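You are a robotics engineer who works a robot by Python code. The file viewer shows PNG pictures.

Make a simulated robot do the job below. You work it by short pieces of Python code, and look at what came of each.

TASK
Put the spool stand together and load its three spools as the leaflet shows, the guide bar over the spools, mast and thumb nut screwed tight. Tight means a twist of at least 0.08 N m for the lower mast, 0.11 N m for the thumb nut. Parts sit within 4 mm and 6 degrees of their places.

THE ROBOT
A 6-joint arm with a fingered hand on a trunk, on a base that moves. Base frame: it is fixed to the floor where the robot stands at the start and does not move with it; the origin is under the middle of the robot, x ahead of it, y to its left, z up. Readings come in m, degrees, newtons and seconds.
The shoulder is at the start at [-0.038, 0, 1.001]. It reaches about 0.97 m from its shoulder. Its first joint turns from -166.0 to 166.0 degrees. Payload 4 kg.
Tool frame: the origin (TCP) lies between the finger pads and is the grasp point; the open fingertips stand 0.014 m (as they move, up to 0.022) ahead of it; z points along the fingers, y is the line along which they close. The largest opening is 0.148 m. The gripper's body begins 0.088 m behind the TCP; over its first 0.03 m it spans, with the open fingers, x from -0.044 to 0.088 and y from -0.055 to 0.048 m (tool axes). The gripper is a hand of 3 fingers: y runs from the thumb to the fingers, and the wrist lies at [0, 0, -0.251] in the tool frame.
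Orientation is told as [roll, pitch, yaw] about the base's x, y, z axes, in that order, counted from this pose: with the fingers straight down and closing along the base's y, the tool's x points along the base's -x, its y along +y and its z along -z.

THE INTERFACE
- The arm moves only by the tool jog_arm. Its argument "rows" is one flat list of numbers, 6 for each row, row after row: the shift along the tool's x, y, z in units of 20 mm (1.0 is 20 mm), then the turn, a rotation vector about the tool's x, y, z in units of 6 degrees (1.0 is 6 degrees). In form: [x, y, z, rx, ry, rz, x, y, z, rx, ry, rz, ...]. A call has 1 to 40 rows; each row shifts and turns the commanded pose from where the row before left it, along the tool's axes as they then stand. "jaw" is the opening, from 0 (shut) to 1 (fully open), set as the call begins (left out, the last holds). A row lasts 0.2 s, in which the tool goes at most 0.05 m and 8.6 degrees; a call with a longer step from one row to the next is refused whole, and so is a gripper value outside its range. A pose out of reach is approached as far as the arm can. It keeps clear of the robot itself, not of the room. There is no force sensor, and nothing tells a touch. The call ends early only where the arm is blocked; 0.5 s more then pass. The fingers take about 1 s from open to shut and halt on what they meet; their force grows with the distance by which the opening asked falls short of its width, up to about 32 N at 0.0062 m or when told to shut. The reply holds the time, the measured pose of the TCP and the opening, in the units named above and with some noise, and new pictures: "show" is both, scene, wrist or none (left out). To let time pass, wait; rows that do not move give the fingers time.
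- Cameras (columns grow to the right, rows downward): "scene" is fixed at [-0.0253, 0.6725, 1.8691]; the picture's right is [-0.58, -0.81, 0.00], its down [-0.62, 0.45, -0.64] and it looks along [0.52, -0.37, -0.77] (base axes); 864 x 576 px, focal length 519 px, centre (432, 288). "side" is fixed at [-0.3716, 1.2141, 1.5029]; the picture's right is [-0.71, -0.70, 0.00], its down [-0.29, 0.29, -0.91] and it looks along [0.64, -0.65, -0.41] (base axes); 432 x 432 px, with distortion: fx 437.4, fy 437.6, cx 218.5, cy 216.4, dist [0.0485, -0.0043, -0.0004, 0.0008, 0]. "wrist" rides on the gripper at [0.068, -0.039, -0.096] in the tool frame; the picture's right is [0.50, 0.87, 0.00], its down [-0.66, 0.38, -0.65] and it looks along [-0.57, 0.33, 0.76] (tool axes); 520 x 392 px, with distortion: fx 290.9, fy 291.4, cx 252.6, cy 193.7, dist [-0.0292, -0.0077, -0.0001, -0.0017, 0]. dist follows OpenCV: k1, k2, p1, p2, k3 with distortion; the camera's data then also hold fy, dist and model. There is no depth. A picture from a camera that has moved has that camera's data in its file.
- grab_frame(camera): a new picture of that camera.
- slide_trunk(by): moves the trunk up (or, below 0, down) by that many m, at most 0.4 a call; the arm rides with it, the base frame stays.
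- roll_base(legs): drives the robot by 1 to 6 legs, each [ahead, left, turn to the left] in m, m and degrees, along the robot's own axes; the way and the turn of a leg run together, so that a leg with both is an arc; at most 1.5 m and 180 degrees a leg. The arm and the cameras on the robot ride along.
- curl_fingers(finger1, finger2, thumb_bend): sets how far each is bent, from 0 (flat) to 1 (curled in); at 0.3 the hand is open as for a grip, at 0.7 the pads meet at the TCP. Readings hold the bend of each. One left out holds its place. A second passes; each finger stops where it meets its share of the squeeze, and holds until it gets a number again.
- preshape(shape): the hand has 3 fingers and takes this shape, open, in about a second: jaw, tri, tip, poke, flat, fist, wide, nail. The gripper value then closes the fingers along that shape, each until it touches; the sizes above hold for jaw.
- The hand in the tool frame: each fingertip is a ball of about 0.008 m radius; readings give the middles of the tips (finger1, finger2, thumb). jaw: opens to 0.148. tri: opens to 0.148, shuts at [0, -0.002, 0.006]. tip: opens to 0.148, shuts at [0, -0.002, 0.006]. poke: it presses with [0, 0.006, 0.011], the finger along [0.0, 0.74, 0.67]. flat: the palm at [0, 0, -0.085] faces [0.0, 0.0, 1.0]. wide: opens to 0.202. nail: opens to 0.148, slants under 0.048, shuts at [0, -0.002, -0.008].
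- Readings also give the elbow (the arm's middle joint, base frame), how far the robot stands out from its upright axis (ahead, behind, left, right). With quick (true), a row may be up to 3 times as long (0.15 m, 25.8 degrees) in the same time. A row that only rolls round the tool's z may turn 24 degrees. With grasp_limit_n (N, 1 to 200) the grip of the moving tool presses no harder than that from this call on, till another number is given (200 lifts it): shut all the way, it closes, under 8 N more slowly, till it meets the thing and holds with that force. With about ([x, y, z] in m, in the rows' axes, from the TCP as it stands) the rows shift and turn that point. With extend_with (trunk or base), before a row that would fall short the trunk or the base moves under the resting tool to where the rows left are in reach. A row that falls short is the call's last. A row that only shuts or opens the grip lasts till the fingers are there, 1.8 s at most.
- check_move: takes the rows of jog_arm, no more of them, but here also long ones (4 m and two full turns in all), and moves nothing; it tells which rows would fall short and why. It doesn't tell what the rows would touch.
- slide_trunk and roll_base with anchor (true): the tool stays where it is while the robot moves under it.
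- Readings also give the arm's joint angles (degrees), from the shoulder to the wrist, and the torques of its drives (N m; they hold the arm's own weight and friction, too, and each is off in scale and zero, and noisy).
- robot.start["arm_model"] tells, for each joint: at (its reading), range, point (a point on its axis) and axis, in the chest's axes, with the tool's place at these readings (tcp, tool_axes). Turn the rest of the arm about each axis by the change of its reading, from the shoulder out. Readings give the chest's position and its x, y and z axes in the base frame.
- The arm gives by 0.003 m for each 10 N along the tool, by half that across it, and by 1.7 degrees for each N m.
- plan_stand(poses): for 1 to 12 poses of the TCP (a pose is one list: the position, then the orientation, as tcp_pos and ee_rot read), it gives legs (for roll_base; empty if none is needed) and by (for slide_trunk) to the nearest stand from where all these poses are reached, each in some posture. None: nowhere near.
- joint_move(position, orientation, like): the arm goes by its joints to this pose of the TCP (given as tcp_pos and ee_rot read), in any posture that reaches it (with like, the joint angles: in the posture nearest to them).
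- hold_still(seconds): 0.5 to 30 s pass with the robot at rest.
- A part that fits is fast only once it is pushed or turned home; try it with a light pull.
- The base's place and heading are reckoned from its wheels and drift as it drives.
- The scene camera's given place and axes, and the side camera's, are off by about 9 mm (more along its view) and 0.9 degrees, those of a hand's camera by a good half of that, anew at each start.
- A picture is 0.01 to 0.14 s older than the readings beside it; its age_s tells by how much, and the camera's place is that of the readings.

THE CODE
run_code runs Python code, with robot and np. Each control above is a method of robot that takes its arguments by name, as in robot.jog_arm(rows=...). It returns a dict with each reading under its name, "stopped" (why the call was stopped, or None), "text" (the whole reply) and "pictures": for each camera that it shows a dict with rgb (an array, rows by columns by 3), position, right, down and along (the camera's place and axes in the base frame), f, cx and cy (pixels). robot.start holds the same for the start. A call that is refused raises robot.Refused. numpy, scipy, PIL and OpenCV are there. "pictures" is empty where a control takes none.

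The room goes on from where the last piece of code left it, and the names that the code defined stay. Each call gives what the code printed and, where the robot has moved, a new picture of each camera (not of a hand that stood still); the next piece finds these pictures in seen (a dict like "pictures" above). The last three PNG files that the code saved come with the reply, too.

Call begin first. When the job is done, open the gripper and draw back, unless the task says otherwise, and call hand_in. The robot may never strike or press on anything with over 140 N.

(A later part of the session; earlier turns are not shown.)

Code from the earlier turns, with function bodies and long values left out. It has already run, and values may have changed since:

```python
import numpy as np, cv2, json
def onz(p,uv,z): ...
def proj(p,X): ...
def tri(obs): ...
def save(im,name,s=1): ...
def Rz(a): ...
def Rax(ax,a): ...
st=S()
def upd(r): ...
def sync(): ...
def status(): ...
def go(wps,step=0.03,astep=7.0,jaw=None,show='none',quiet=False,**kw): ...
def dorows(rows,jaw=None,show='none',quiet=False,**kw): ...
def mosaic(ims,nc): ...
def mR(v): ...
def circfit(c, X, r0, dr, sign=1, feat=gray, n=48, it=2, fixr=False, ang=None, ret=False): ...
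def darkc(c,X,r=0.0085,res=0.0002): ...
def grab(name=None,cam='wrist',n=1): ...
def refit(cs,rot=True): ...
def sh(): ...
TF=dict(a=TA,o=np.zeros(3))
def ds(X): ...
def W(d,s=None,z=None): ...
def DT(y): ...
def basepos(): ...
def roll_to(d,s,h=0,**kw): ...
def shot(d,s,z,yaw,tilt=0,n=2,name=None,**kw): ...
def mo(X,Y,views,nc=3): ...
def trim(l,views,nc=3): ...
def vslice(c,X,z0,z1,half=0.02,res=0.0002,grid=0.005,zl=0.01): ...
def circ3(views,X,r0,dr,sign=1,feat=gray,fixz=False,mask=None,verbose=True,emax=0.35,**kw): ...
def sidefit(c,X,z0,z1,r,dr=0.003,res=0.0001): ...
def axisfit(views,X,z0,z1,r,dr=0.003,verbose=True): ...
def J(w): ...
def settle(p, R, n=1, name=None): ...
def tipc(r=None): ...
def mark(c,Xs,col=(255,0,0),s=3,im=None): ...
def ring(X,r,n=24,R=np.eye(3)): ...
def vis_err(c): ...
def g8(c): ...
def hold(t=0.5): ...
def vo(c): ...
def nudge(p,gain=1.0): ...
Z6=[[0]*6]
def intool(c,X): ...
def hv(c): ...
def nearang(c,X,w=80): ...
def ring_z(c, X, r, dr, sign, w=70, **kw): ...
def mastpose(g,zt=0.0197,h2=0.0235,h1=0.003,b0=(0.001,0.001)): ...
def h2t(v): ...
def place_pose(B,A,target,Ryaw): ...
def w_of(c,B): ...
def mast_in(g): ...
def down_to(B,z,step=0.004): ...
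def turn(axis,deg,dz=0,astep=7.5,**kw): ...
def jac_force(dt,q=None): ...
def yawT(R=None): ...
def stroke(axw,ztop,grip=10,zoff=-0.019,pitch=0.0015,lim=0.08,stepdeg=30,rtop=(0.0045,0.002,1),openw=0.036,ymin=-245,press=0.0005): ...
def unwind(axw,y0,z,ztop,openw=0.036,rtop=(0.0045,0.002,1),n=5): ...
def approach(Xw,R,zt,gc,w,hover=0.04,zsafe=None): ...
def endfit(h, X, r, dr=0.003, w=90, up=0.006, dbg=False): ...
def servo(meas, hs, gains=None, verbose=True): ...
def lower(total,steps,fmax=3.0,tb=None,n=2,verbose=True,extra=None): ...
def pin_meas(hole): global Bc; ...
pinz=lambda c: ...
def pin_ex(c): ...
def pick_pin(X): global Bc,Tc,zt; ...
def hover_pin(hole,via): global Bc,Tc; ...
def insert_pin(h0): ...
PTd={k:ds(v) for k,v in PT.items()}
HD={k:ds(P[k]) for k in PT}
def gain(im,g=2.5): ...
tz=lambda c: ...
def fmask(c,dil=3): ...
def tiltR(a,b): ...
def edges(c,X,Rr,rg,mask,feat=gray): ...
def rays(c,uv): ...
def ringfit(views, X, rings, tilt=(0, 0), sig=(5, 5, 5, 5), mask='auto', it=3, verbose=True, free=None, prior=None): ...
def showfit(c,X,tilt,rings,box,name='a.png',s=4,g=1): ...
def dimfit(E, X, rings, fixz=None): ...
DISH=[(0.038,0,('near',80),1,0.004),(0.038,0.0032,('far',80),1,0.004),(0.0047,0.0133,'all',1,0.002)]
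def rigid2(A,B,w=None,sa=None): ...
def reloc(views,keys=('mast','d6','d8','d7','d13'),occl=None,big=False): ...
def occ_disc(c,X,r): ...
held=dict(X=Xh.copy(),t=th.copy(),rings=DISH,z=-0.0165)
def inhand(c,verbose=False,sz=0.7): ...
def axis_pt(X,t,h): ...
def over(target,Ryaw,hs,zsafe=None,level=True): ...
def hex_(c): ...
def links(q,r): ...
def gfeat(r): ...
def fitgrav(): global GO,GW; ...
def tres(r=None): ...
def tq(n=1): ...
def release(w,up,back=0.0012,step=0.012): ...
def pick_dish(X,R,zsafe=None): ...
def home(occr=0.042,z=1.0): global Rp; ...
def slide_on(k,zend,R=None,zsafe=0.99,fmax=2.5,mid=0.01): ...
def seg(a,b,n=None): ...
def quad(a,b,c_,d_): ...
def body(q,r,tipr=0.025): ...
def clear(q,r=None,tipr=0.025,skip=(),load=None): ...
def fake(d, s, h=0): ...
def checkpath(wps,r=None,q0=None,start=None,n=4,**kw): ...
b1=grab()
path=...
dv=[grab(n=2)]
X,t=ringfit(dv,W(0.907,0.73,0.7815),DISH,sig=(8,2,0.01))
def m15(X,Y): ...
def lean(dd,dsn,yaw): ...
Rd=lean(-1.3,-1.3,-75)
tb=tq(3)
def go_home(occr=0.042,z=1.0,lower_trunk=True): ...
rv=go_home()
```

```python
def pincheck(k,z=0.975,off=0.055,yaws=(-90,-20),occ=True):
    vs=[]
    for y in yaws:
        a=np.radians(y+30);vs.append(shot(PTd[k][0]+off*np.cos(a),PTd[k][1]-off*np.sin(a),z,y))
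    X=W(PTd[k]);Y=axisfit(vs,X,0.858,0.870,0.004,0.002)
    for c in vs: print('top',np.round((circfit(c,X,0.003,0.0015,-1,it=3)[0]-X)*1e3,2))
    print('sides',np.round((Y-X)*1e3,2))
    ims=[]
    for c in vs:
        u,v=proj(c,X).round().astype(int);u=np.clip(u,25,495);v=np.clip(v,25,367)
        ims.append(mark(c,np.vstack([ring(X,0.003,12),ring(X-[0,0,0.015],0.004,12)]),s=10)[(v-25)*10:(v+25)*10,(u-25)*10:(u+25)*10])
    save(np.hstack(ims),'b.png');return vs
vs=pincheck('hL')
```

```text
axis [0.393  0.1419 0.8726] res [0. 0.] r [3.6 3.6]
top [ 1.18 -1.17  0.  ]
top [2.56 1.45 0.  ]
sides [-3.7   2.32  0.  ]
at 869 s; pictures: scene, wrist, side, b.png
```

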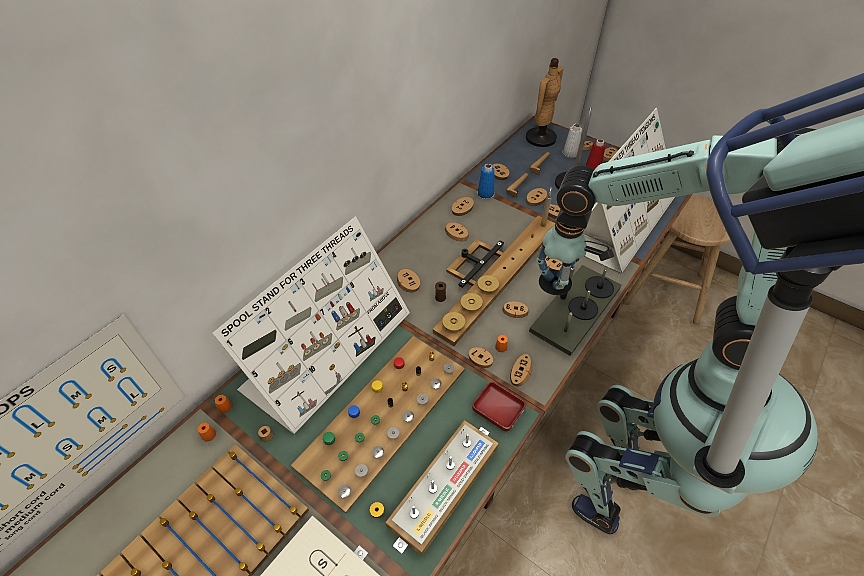

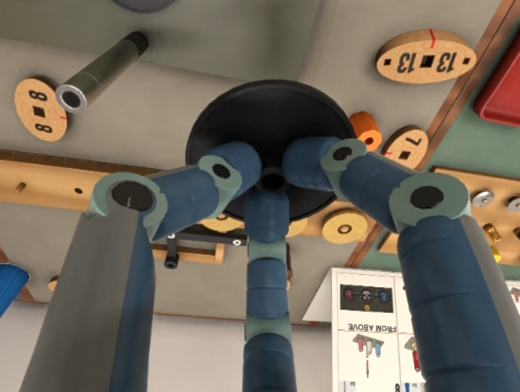

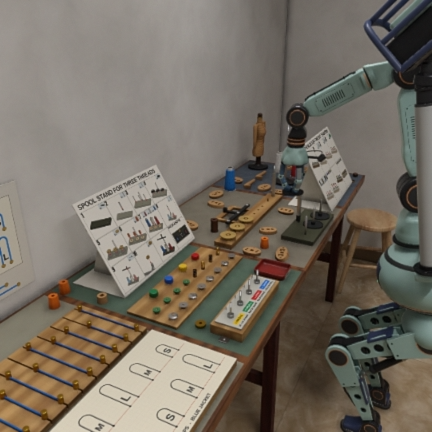

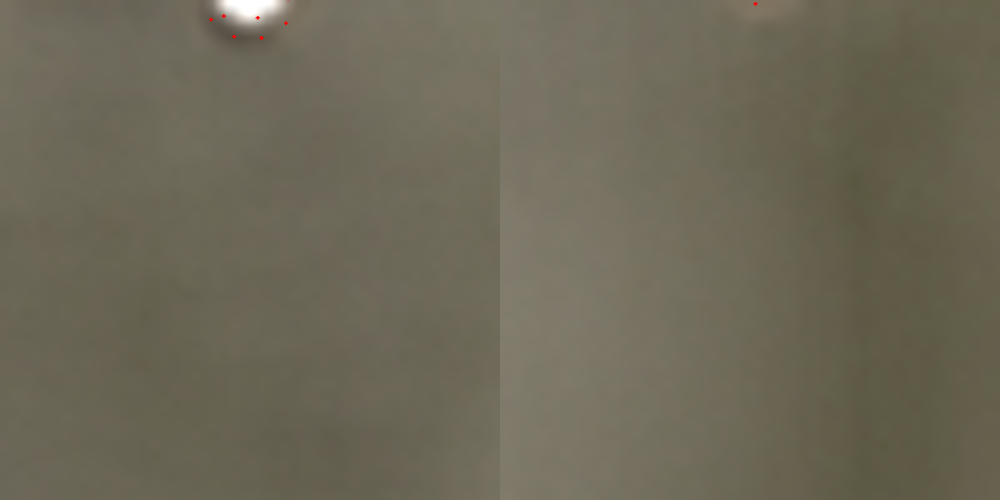

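```python
v0=vs
vs=pincheck('hL',off=0.022,yaws=(-20,-90))
reloc(rv+v0+vs,occl=occ_disc(rv[0],held['X'],0.042))
```

```text
axis [0.396  0.1429 0.8726] res [ 0. -0.] r [3.6 3.7]
top [-0.77  0.83  0.  ]
top [-0.06  0.86  0.  ]
sides [-0.49  2.25  0.  ]
reloc [-0.33 -0.04 -0.1 ] ['d6', 'd8', 'd6', 'd6', 'mast', 'd8', 'd7', 'd13', 'mast', 'd8', 'd13', 'd6'] 
reloc [ 0. -0. -0.] ['d6', 'd8', 'd6', 'd6', 'mast', 'd8', 'd7', 'd13', 'mast', 'd8', 'd13', 'd6'] [-0.2 -0.3 -0.6 -0.3 -0.3  0.6 -0.1  0.6  0.1 -0.2  0.1 -0.   0.   0.4 -0.   0.3  0.2 -0.7  0.5 -0.7 -0.  -0.2  0.5  0.8]
at 872 s; pictures: scene, wrist, side, b.png
```

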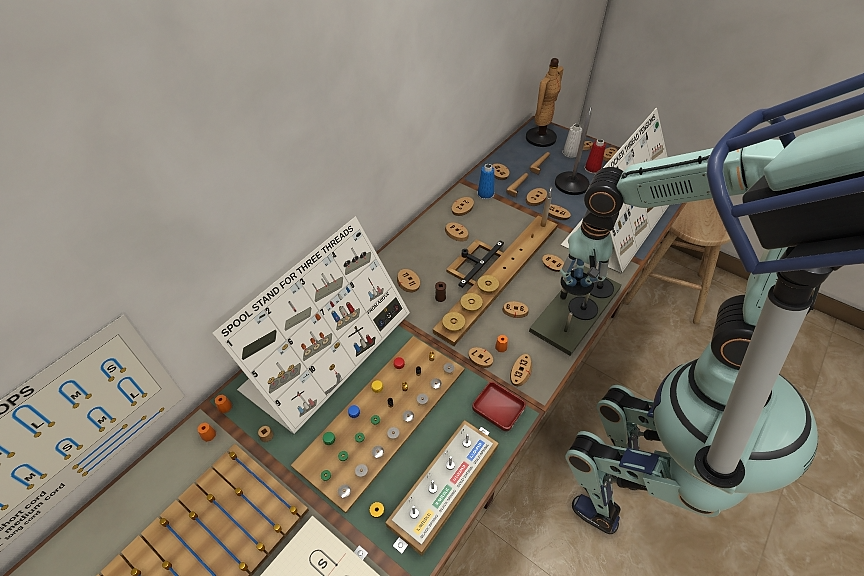

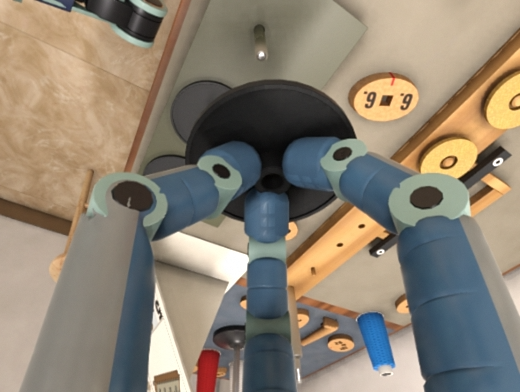

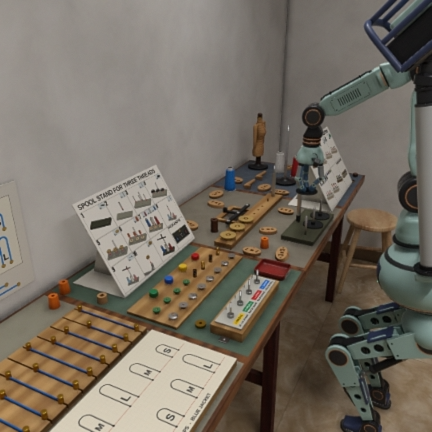

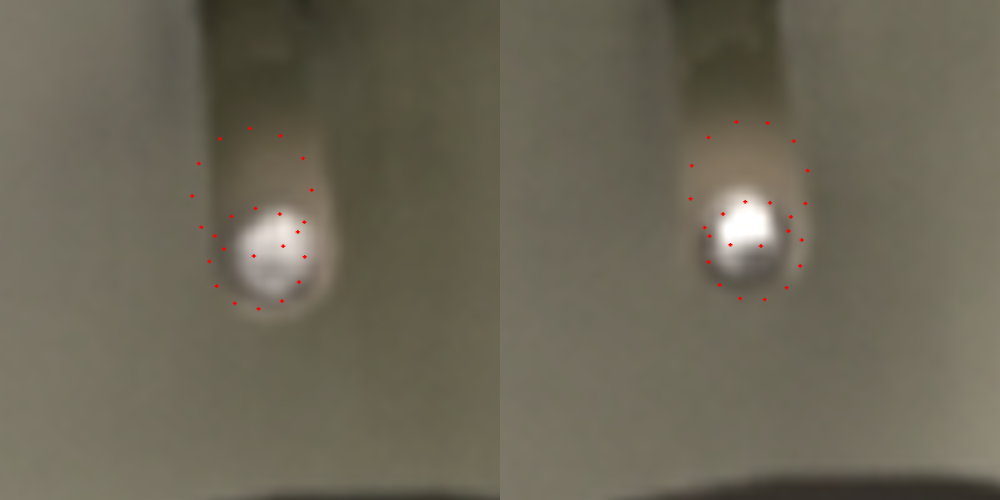

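```python
def pinupdate(k,vs):
    X=W(PTd[k]);Y=np.mean([circfit(c,X,0.003,0.0015,-1,it=3)[0] for c in vs],0);print('pin moved',np.round((ds(Y)-PTd[k])*1e3,2));PTd[k]=0.2*PTd[k]+0.8*ds(Y)
pinupdate('hL',vs);Rp=DT(-90)
ok=slide_on('hL',0.8011,zsafe=0.975);print(ok)
if ok: release(0.03,1.0)
```

```text
pin moved [-0.64 -0.86  0.  ]
fit [ -1.64   1.53 -16.97   0.62   0.76] [(0, 38, np.float64(0.03), np.float64(0.42)), (1, 13, np.float64(0.02), np.float64(0.07)), (2, 24, np.float64(-0.12), np.float64(0.22))]
fit [ -1.66   1.37 -16.73   0.83   0.89] [(0, 38, np.float64(0.03), np.float64(0.36)), (1, 13, np.float64(-0.01), np.float64(0.07)), (2, 21, np.float64(-0.1), np.float64(0.16))]
diff [  0.05  -0.36 -13.63] | diff [  0.75  -0.07 -12.28] | diff [ 0.12 -0.7  -9.31] | diff [-0.69  0.2  -5.78] | final diff [ 0.66  1.05 -3.71]
2.0/2.1 [-0.1  0.2 -0.1] z 0.8742[ -1.6   1.6 -17. ][3.1 1.1]
 | 4.0/3.9 [-0.4 -0.6 -0.2] z 0.8723[ -1.9   1.5 -17.1][ 3.9 -1.1]
 | 6.0/6.6 [-0.9 -0.4 -0.1] z 0.8697[ -2.    1.6 -17.1][ 4.6 -1. ]
 | 8.0/8.5 [-0.6  0.2 -0.3] z 0.8679[ -1.8   1.6 -16.9][ 3.7 -0.3]
 | 10.0/10.3 [ 0.4 -0.6 -0.4] z 0.8661[ -1.9   1.6 -16.9][ 3.5 -0.9]
 | 12.0/12.4 [-0.8 -0.2 -0. ] z 0.8640[ -1.8   1.7 -17. ][ 3.9 -1.1]
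 | 
9.8/9.8 [-0.2 -0.8 -0.7] z 0.8542
 | 19.6/19.8 [-1.2 -0.4  0.3] z 0.8441
 | 29.4/30.1 [-0.9 -0.7  1.1] z 0.8338
 | 39.2/39.5 [ 0.4 -0.6 -0.8] z 0.8244
 | 49.0/50.1 [-0.7 -0.5 -0.3] z 0.8139
 | 58.9/59.8 [-0.5  0.3 -0.9] z 0.8042
 | 60.4/61.4 [ 0.3  0.  -1. ] z 0.8025
 | 61.9/62.5 [-0.9 -0.1 -1.4] z 0.8015
 | 63.4/62.9 [-0.   0.5 -5.1] z 0.8010
 | CONTACT
end 0.8010149011933332 True
True
at 908 s; pictures: scene, wrist, side
```

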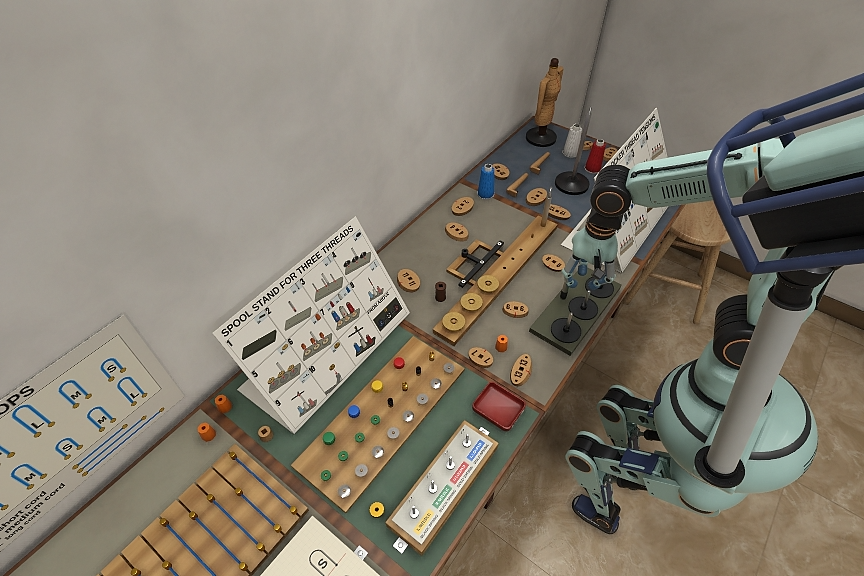

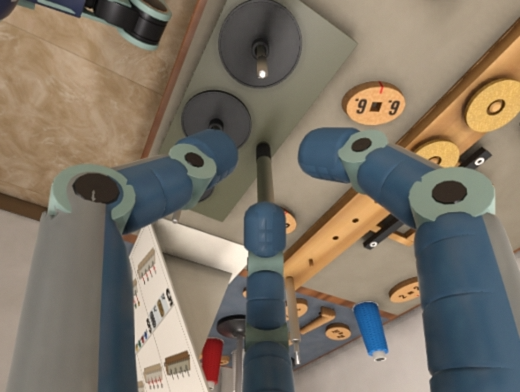

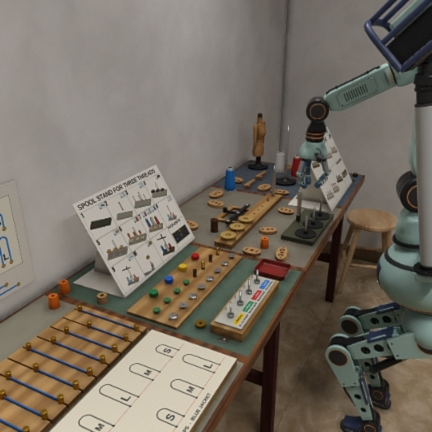

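```python
dorows(Z6*3,jaw=1,quiet=True)
fv=[shot(0.58,0.10,0.93,-30),shot(0.60,0.06,0.885,-30),shot(0.62,0.12,0.89,20),shot(0.61,0.03,0.885,-100),shot(0.54,0.08,0.87,-30,-12)]
refit(fv)
save(mosaic([c['rgb'][::-1,::-1] for c in fv],3),'a.png')
yel=lambda im:(im[...,0].astype(float)+im[...,1])/2
FELT=[(0.03,0,('near',80),-1,0.004),(0.03,0.005,('far',80),-1,0.004),(0.009,0.005,('far',120),1,0.003)]
F3=W(0.634,0.146,0.807);F2=W(0.632,0.0654,0.807);F1=W(0.630,-0.015,0.807)
save(np.hstack([vslice(c,F2,0.76,0.86,0.04,0.00015,0.005,0.005)[0] for c in (fv[1],fv[4],fv[2])]),'b.png')
```

```text
refit [ 1.3456 -0.7592 -0.8963] [-0.0342  0.0962 -0.0477]
at 920 s; pictures: scene, wrist, side, a.png, b.png
```

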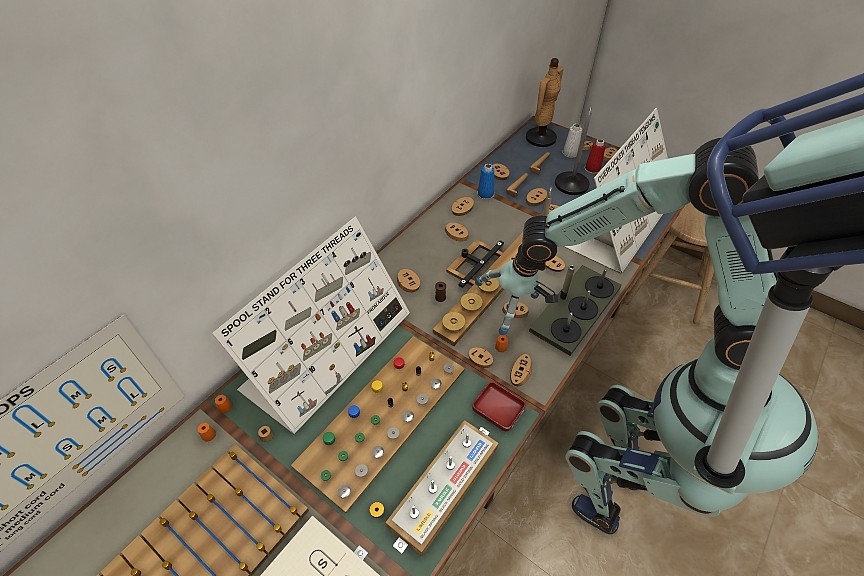

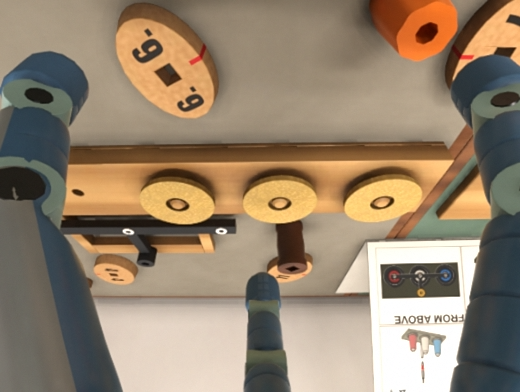

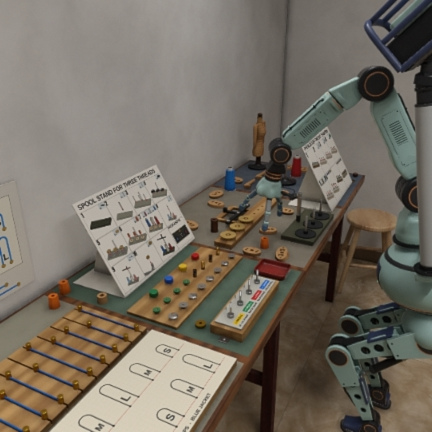

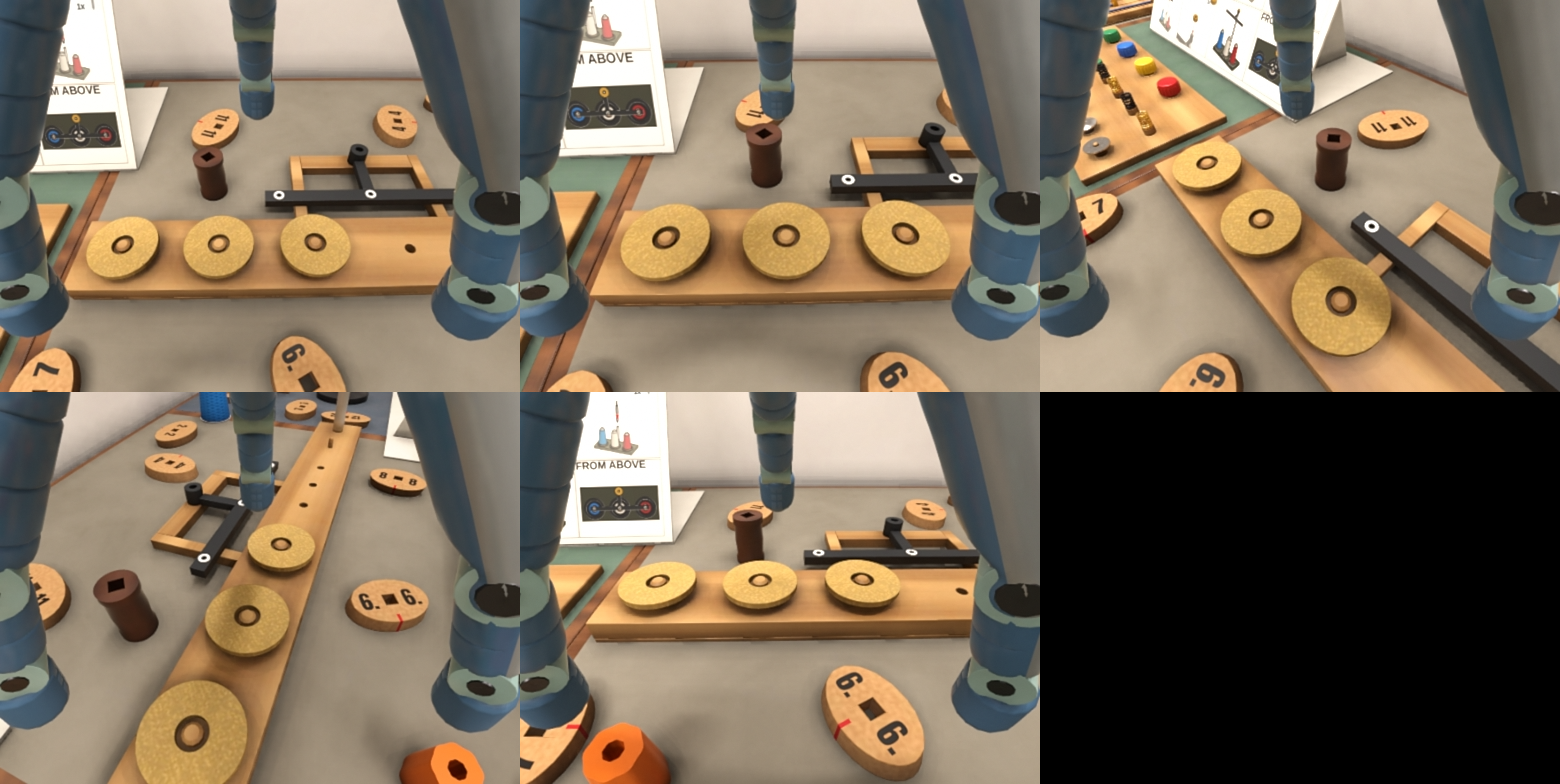

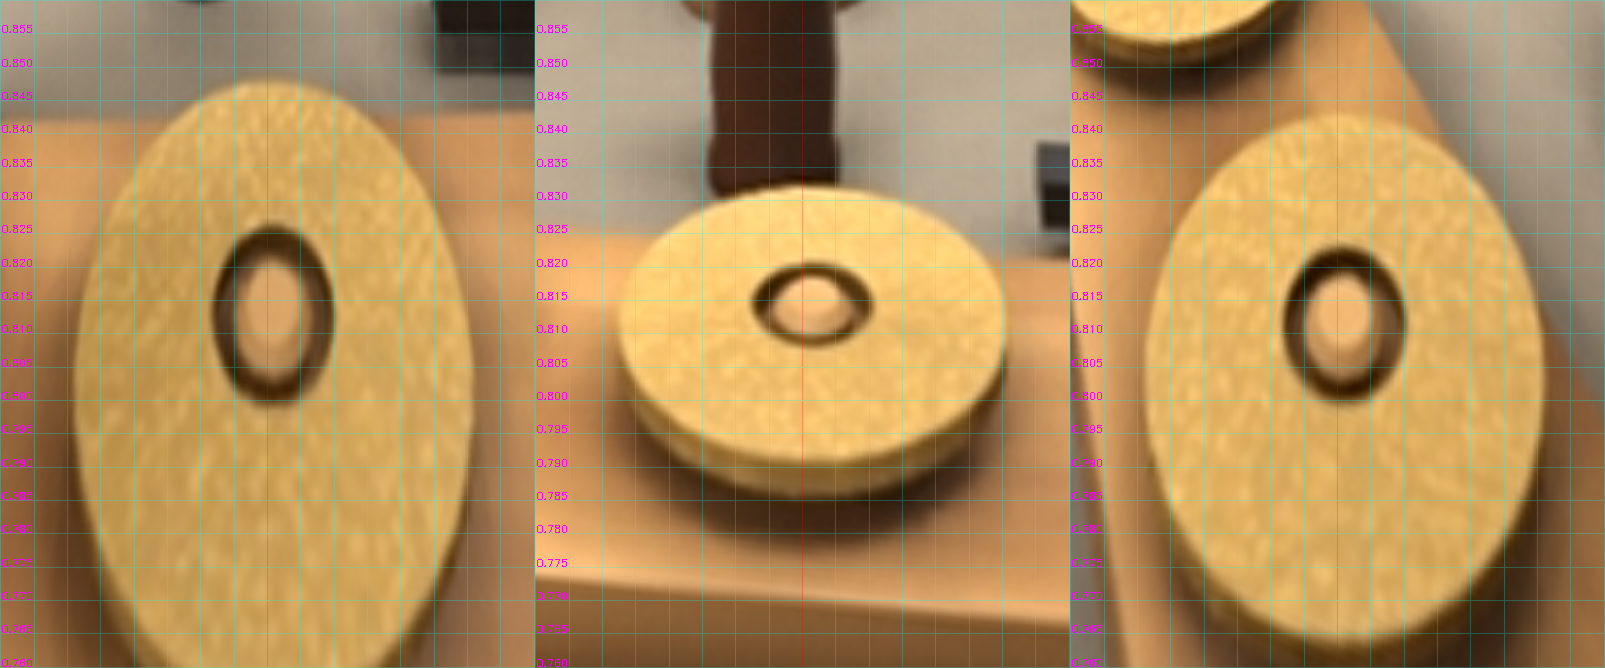

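```python
FELT=[(0.029,0,('near',70),-1,0.003),(0.029,0,('far',80),-1,0.003),(0.009,0,'all',1,0.002)]
FP=[]
for F in (F1,F2,F3):
    X,r=circ3(fv,np.r_[F[:2],0.8135],0.009,0.0025);FP.append(X)
X,t=ringfit(fv[1:3],FP[1],FELT,sig=(3,2,0.01));x=dimfit(ringfit.E,X,FELT)
zf=np.mean([f[2] for f in FP]);print(zf)
def pick_felt(X,R):
    X=np.r_[X[:2],zf]
    c=approach(X,R,zf+0.009,[0,0.001,0],0.074,hover=0.04,zsafe=0.93)
    Xd,t=ringfit(c,X,FELT,sig=(3,0.5,0.01));e=intool(c,Xd)-[0,0.001,0];print('felt in tool',e*1e3)
    go((st.cp+st.cR@np.r_[e[:2],0]+[0,0,(zf-0.002+0.0058)-c['fp'][2]],st.cR),quiet=True,step=0.003);hold()
    c=grab(n=2);print('tcp z',c['fp'][2],tipc())
    dorows(Z6*4,jaw=0.0,grasp_limit_n=5,quiet=True);g0=grab(n=2);print(st.r['opening'],tipc())
    z0=zf-g0['fp'][2]
    held.update(X=np.array([0.0,0.001,z0]),t=np.zeros(2),rings=FELT,z=z0);inhand(g0,True,2)
    go((st.cp+[0,0,0.012],st.cR),step=0.003,quiet=True);hold(1);g1=grab(n=2);inhand(g1,True,2)
    save(np.hstack([g0['rgb'][80:290,150:380].repeat(3,0).repeat(3,1),showfit(hv(g1),held['X'],held['t'],FELT,(80,290,150,380),s=3,name=None)]),'a.png')
pick_felt(FP[2],Rp)
```

```text
circ [ 0.6302 -0.0127  0.8144] r [8.95 8.97 8.86 9.13 9.  ] res [0.57 0.59 0.41 0.55 0.43]
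circ [0.6319 0.0669 0.8144] r [8.9  8.96 8.93 9.05 9.01] res [0.64 0.71 0.5  0.6  0.35]
circ [0.6335 0.1466 0.8144] r [8.91 8.93 9.04 8.89 8.97] res [0.7  0.78 0.5  0.63 0.34]
fit [624.74 119.58 812.73   0.    -0.  ] [(0, 40, np.float64(0.06), np.float64(0.09)), (1, 40, np.float64(-0.13), np.float64(0.25)), (2, 48, np.float64(0.06), np.float64(0.11)), (0, 40, np.float64(0.08), np.float64(0.07)), (1, 40, np.float64(0.1), np.float64(0.2)), (2, 48, np.float64(0.02), np.float64(0.13))]
centre [0.6327 0.0664 0.    ] r [29.05 28.86  9.03] z [812.64 812.91 812.78] rms 0.1509780786794011
0.8144079821543171
approach err [-0.65 -0.59 -0.41]
fit [649.5   42.33 813.48  -0.    -0.  ] [(0, 40, np.float64(-0.02), np.float64(0.43)), (1, 40, np.float64(-0.07), np.float64(0.28)), (2, 48, np.float64(0.13), np.float64(0.08))]
felt in tool [-0.4311  0.9964  9.5132]
tcp z 0.8189301097588689 (array([-0.0011, -0.0005,  0.0063]), np.float64(0.04514112571340158))
0.0541 (array([0.0005, 0.0002, 0.0061]), np.float64(0.03445456094425994))
fit [-0.45  0.82 -4.77  0.05 -0.34] [(0, 27, np.float64(0.01), np.float64(0.51)), (1, 32, np.float64(-0.11), np.float64(0.44)), (2, 48, np.float64(0.15), np.float64(0.1))]
fit [-0.27  1.04 -5.13  0.26 -1.46] [(0, 28, np.float64(0.04), np.float64(0.82)), (1, 31, np.float64(-0.17), np.float64(0.35)), (2, 48, np.float64(0.11), np.float64(0.22))]
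at 932 s; pictures: scene, wrist, side, a.png
```

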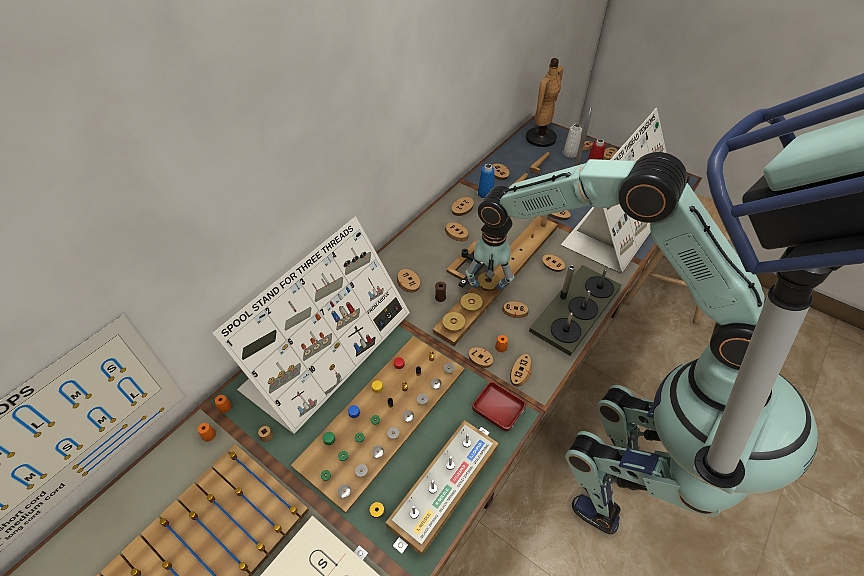

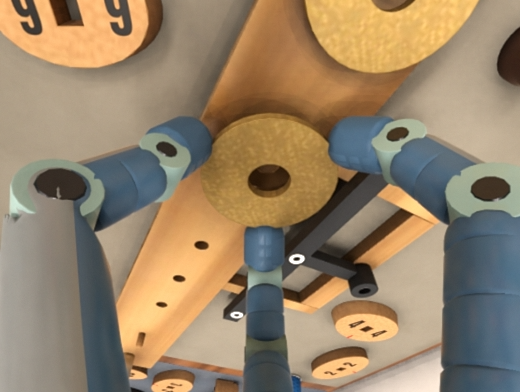

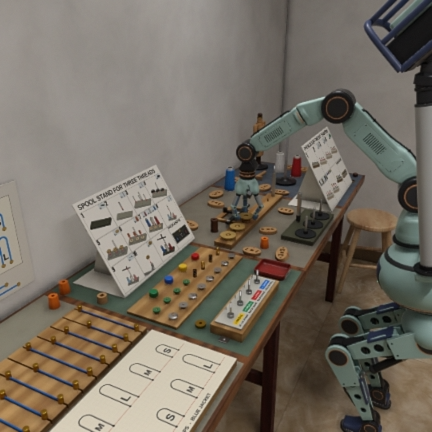

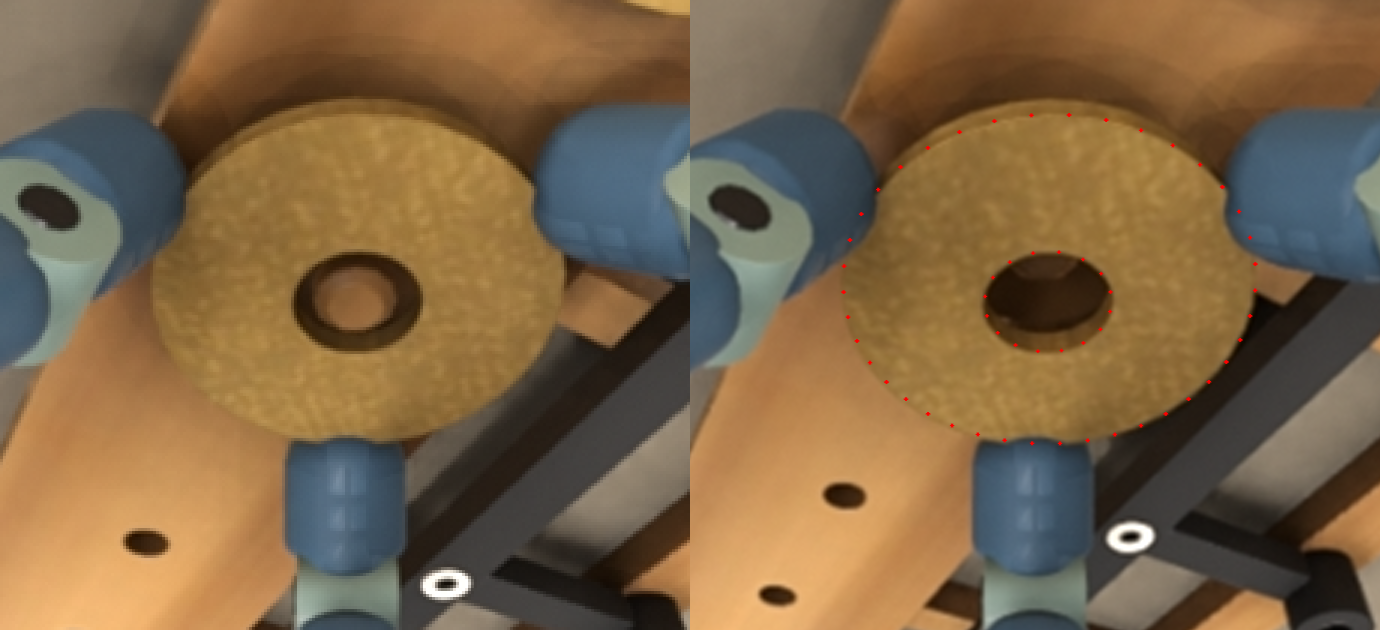

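```python
go((np.r_[st.cp[:2],0.98],st.cR),step=0.015,quiet=True)
def dishviews(k,z=0.97,off=0.0,yaws=(-20,-90)):
    vs=[]
    for y in yaws:
        a=np.radians(y+30);vs.append(shot(PTd[k][0]+off*np.cos(a),PTd[k][1]-off*np.sin(a),z,y))
    return vs
DD={}
def dishfit(k,vs,rad):
    oc=occ_disc(vs[0],held['X'],rad)|fmask(vs[0])
    X,t=ringfit(vs,W(HD[k][0],HD[k][1],0.8011),[(0.038,0,('near',85),1,0.003),(0.038,0.0032,('far',85),1,0.003)],sig=(3,0.3,0.01),mask=oc)
    DD[k]=ds(X);print('dish',k,DD[k],'pin',PTd[k],'hole',HD[k])
    return showfit(vs[-1],X,t,DISH,(0,200,150,380),name=None,s=3,g=1.5)
vs=dishviews('hR',off=0.005);save(dishfit('hR',vs,0.033),'b.png')
def felt_on(k):
    tgt=W(PTd[k])
    c,Bw,Tw=over(tgt,Rp,[0.016,0.012])
    go((st.cp-[0,0,0.05],st.cR),step=0.006,quiet=True)
    hub=W(DD[k][0],DD[k][1],0.8144)
    c,Bw,Tw=servo(lambda c:(w_of(c,inhand(c)[0]),hub),[0.014,0.011,0.008])
    hit,c,tb=lower(0,[0.002]*2+[0.0015]*6,fmax=1.8,extra=hex_,n=3)
    save(gain(c['rgb'][60:330,130:400],1.3),'a.png',3);return hit,c
hit,c=felt_on('hR');print(c['fp'][2])
```

```text
fit [ 472.5  -201.82  802.51    0.     -0.  ] [(0, 40, np.float64(-0.58), np.float64(0.28)), (1, 40, np.float64(0.19), np.float64(0.65)), (0, 40, np.float64(-0.03), np.float64(0.27)), (1, 40, np.float64(-0.05), np.float64(0.37))]
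dish hR [0.3931 0.3292 0.8025] pin [0.394  0.3282 0.8725] hole [0.3946 0.3285 0.8012]
fit [-0.74  0.31 -4.51  2.17 -3.13] [(0, 26, np.float64(-0.11), np.float64(0.26)), (1, 25, np.float64(-0.11), np.float64(0.84)), (2, 47, np.float64(0.44), np.float64(0.49))]
fit [-1.86 -0.96 -2.54  0.81 -5.26] [(0, 27, np.float64(-0.2), np.float64(0.84)), (1, 28, np.float64(0.07), np.float64(0.87)), (2, 46, np.float64(0.09), np.float64(0.36))]
diff [ -0.04  -0.13 -17.35] | diff [ -1.9    2.1  -11.89] | final diff [ -0.21   0.36 -11.53]
diff [  1.48  -2.81 -26.37] | diff [  0.27   0.24 -12.49] | diff [-1.61 -0.1  -8.31] | final diff [-0.79 -0.36 -9.85]
2.0/2.5 [-0.1 -0.1  0.3] z 0.8217[-0.   0.8 -3.8][-23.   -0.7]
 | 4.0/4.7 [-0.2  0.   0. ] z 0.8195[ 0.   0.8 -3.8][-24.2  -1.1]
 | 5.5/6.7 [ 0.4  0.7 -0.1] z 0.8169[ 0.4  1.1 -4.4][-24.8  -4.8]
 | 7.0/8.0 [-0.4  0.3 -0.5] z 0.8159[ 0.2  1.  -4.1][-25.8  -4.7]
 | 8.5/8.2 [ 0.2 -0.3 -4.6] z 0.8157[ 0.4  0.8 -4.1][-26.3  -6.9]
 | CONTACT
0.8198581339357802
at 960 s; pictures: scene, wrist, side, b.png, a.png
```

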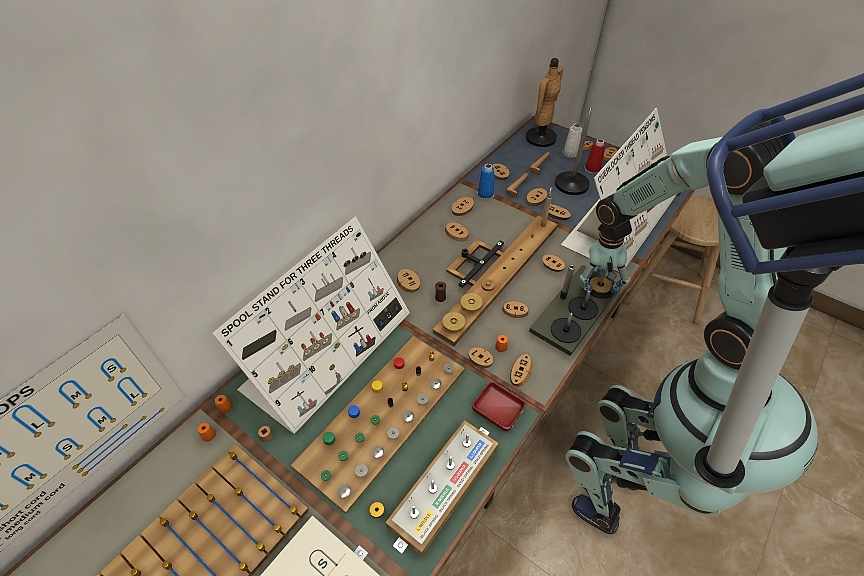

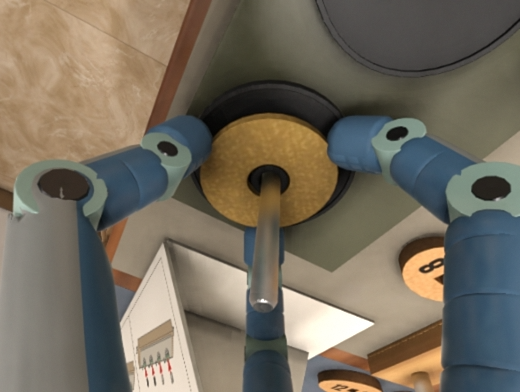

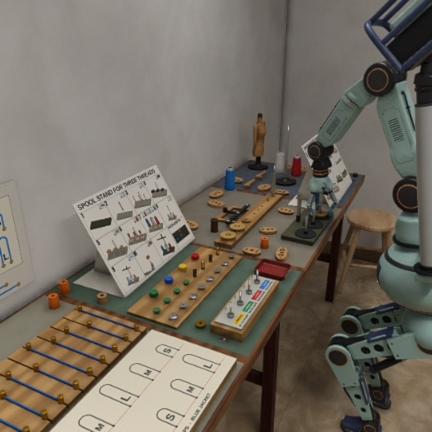

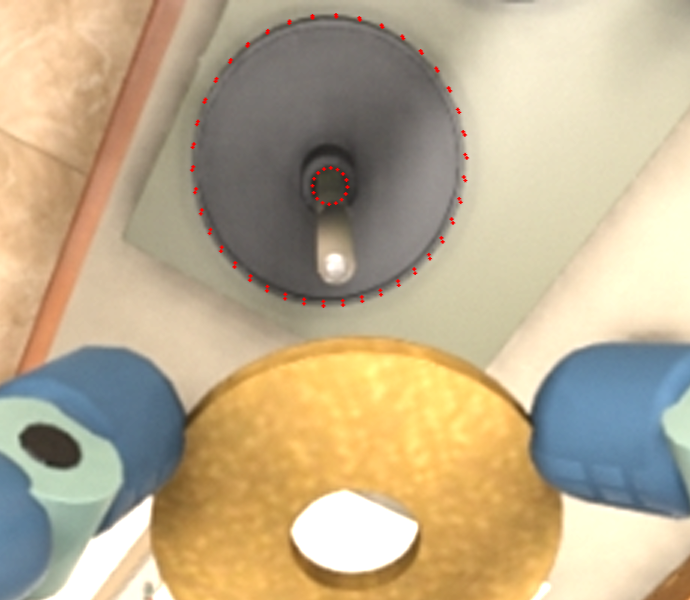

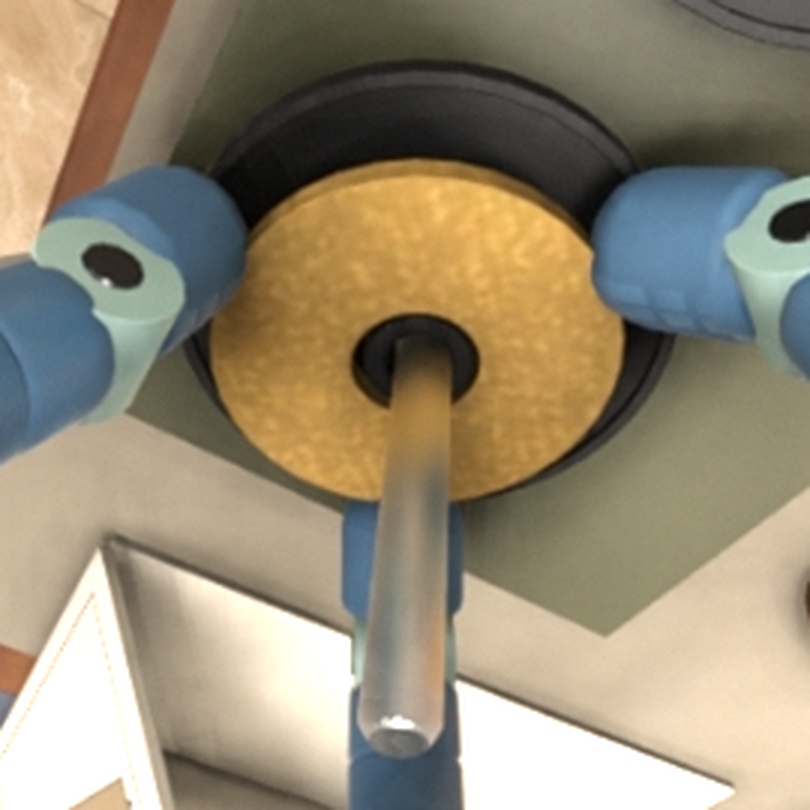

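```python
status()
go((st.cp+[0,0,0.0012],st.cR),quiet=True)
dorows(Z6*4,jaw=J(0.072),quiet=True);c=grab(n=2)
go((np.r_[st.cp[:2],0.95],st.cR),step=0.012,quiet=True)
def yness(im): im=im.astype(float);return (im[...,0]+im[...,1]-2*im[...,2])/(im.sum(-1)+30)*200
FELT2=[(0.029,-0.004,('near',60),-1,0.003,yness),(0.029,0,('far',80),-1,0.003,yness)]
X,t=ringfit(c,W(DD['hR'][0],DD['hR'][1],0.808),FELT2,sig=(3,5,0.5));print(ds(X))
save(gain(c['rgb'][60:330,130:400],1.3),'a.png',3)
```

```text
t 960.3 p [ 0.4727 -0.2021  0.8194] rpy [-5.1, -0.8, -73.1] err mm [-0.1  0.7  0.3] deg [ 0.06 -0.15 -0.12] open 0.0526 q [17.4, 8.0, 0.0, 129.2, 1.8, 36.7, -19.3] stop None
fit [ 471.75 -200.78  810.36   -1.34    0.02] [(0, 40, np.float64(0.02), np.float64(0.23)), (1, 40, np.float64(0.01), np.float64(0.4))]
[0.3927 0.328  0.8104]
at 965 s; pictures: scene, wrist, side, a.png
```

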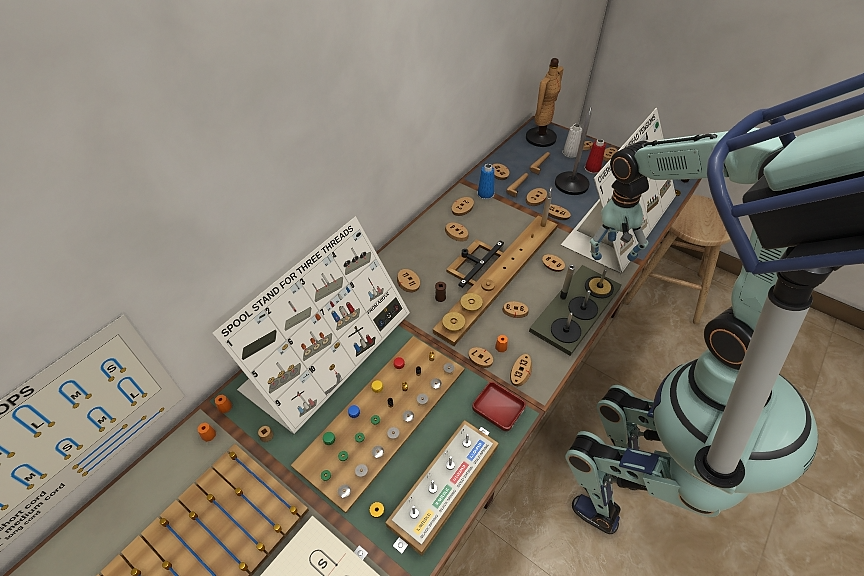

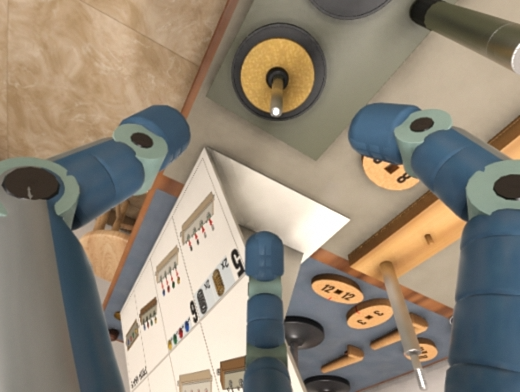

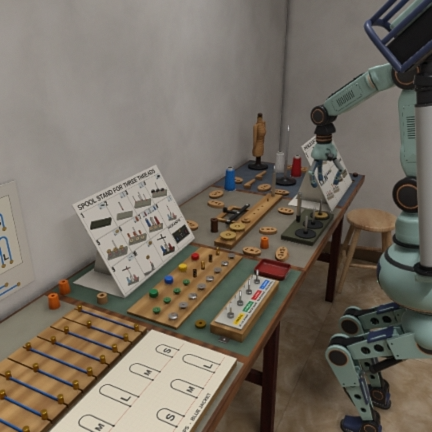

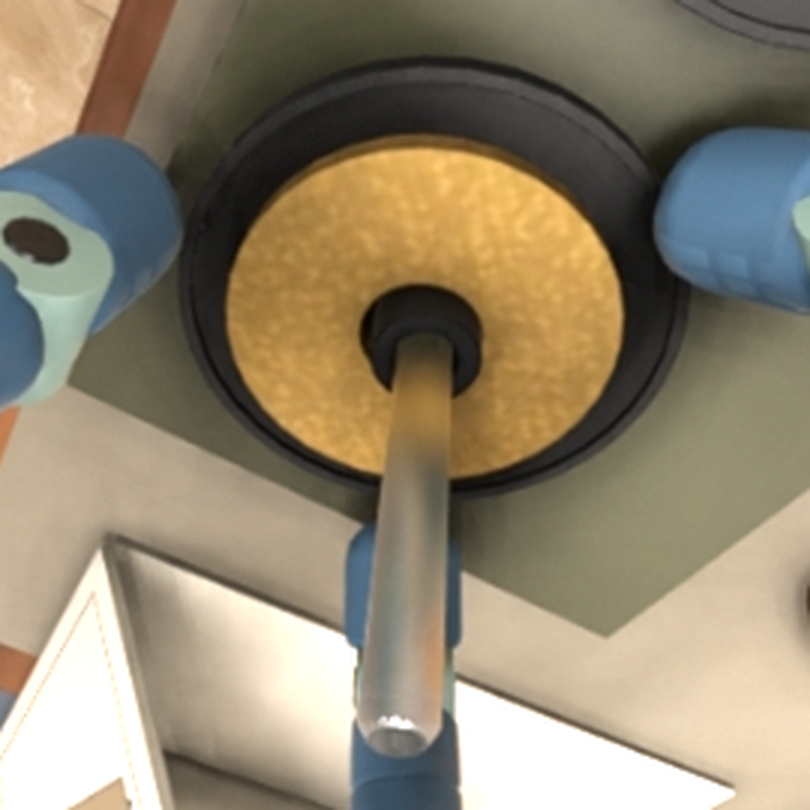

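```python
FELT3=[(0.029,-0.004,('near',60),-1,0.003,yness),(0.029,0,('far',80),-1,0.003,yness),(0.009,0,('near',70),1,0.002,yness)]
def felt_on(k):
    go((np.r_[st.cp[:2],0.98],st.cR),step=0.015,quiet=True)
    vs=dishviews(k,off=0.005);dishfit(k,vs,0.033)
    held['rings']=FELT3
    X,t=ringfit(hv(vs[-1]),np.r_[held['X'][:2],held['z']],FELT3,sig=(2,0.5,1));held['X']=X
    hub=W((DD[k][0]+HD[k][0])/2,(DD[k][1]+HD[k][1])/2,0.8144)
    go([(np.r_[hub[:2],0.97]-Rp@h2t(X),Rp),(np.r_[hub[:2],0.89]-Rp@h2t(X),Rp)],step=0.012,quiet=True)
    c,Bw,Tw=servo(lambda c:(w_of(c,X),hub),[0.072])
    go((st.cp-[0,0,0.05],st.cR),step=0.006,quiet=True);hold()
    X,t=ringfit(hv(grab(n=2)),X,FELT3,sig=(2,0.5,1));held['X']=X
    c,Bw,Tw=servo(lambda c:(w_of(c,X),hub),[0.014,0.011,0.008])
    hit,c,tb=lower(0,[0.002]*2+[0.0015]*6,fmax=1.8,extra=lambda c:'%.4f'%c['fp'][2],n=3)
    im0=gain(c['rgb'][60:330,130:400],1.3)
    ok=hit and c['fp'][2]<0.8215
    if ok:
        go((st.cp+[0,0,0.0012],st.cR),quiet=True)
        dorows(Z6*4,jaw=J(0.072),quiet=True);c=grab(n=2)
        go((np.r_[st.cp[:2],0.96],st.cR),step=0.012,quiet=True)
        X,t=ringfit(c,W(DD[k][0],DD[k][1],0.809),FELT2,sig=(3,5,0.5));print(ds(X))
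    save(np.hstack([im0,gain(c['rgb'][60:330,130:400],1.3)]),'b.png',2.5);return ok
pick_felt(FP[1],Rp);print(felt_on('hM'))
```

```text
approach err [ 0.73 -0.19 -1.64]
fit [624.56 118.52 812.7   -0.     0.  ] [(0, 40, np.float64(-0.0), np.float64(0.54)), (1, 40, np.float64(-0.19), np.float64(0.4)), (2, 48, np.float64(0.14), np.float64(0.11))]
felt in tool [ 0.0746 -0.3862  9.0656]
tcp z 0.8187982336114353 (array([ 0.0002, -0.0009,  0.006 ]), np.float64(0.044670528459297004))
0.0541 (array([ 0.0003, -0.0008,  0.0059]), np.float64(0.035029698764012254))
fit [ 0.63  0.65 -5.7  -0.76 -0.13] [(0, 26, np.float64(0.03), np.float64(0.66)), (1, 30, np.float64(-0.18), np.float64(0.37)), (2, 48, np.float64(0.15), np.float64(0.2))]
fit [ 0.25  0.09 -4.97  0.1  -1.51] [(0, 27, np.float64(1.27), np.float64(0.87)), (1, 31, np.float64(-0.22), np.float64(0.72)), (2, 48, np.float64(0.13), np.float64(0.23))]
fit [ 446.01 -113.21  800.92    0.      0.  ] [(0, 36, np.float64(-0.0), np.float64(0.17)), (1, 40, np.float64(-0.65), np.float64(0.71)), (0, 40, np.float64(0.01), np.float64(0.31)), (1, 40, np.float64(0.13), np.float64(0.53))]
dish hM [0.3937 0.2367 0.8009] pin [0.3951 0.2355 0.8726] hole [0.395  0.2368 0.8011]
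fit [ 0.69  0.05 -4.78  0.7  -0.62] [(0, 31, np.float64(0.04), np.float64(0.23)), (1, 31, np.float64(-0.04), np.float64(0.32)), (2, 40, np.float64(-0.03), np.float64(0.1))]
diff [ -0.04  -0.75 -75.47] | final diff [ -0.67   0.95 -71.83]
fit [-1.32 -0.61 -1.41  1.14  1.93] [(0, 31, np.float64(0.65), np.float64(0.34)), (1, 34, np.float64(-0.2), np.float64(0.5)), (2, 40, np.float64(-0.58), np.float64(0.16))]
diff [  1.03  -1.64 -25.56] | diff [ -0.17   0.74 -12.83] | diff [ -0.18   0.38 -11.1 ] | final diff [ 0.36  0.26 -7.79]
2.0/0.2 [-0.5 -0.3 -3.4] 0.8234 | CONTACT
False
at 997 s; pictures: scene, wrist, side, a.png, b.png
```

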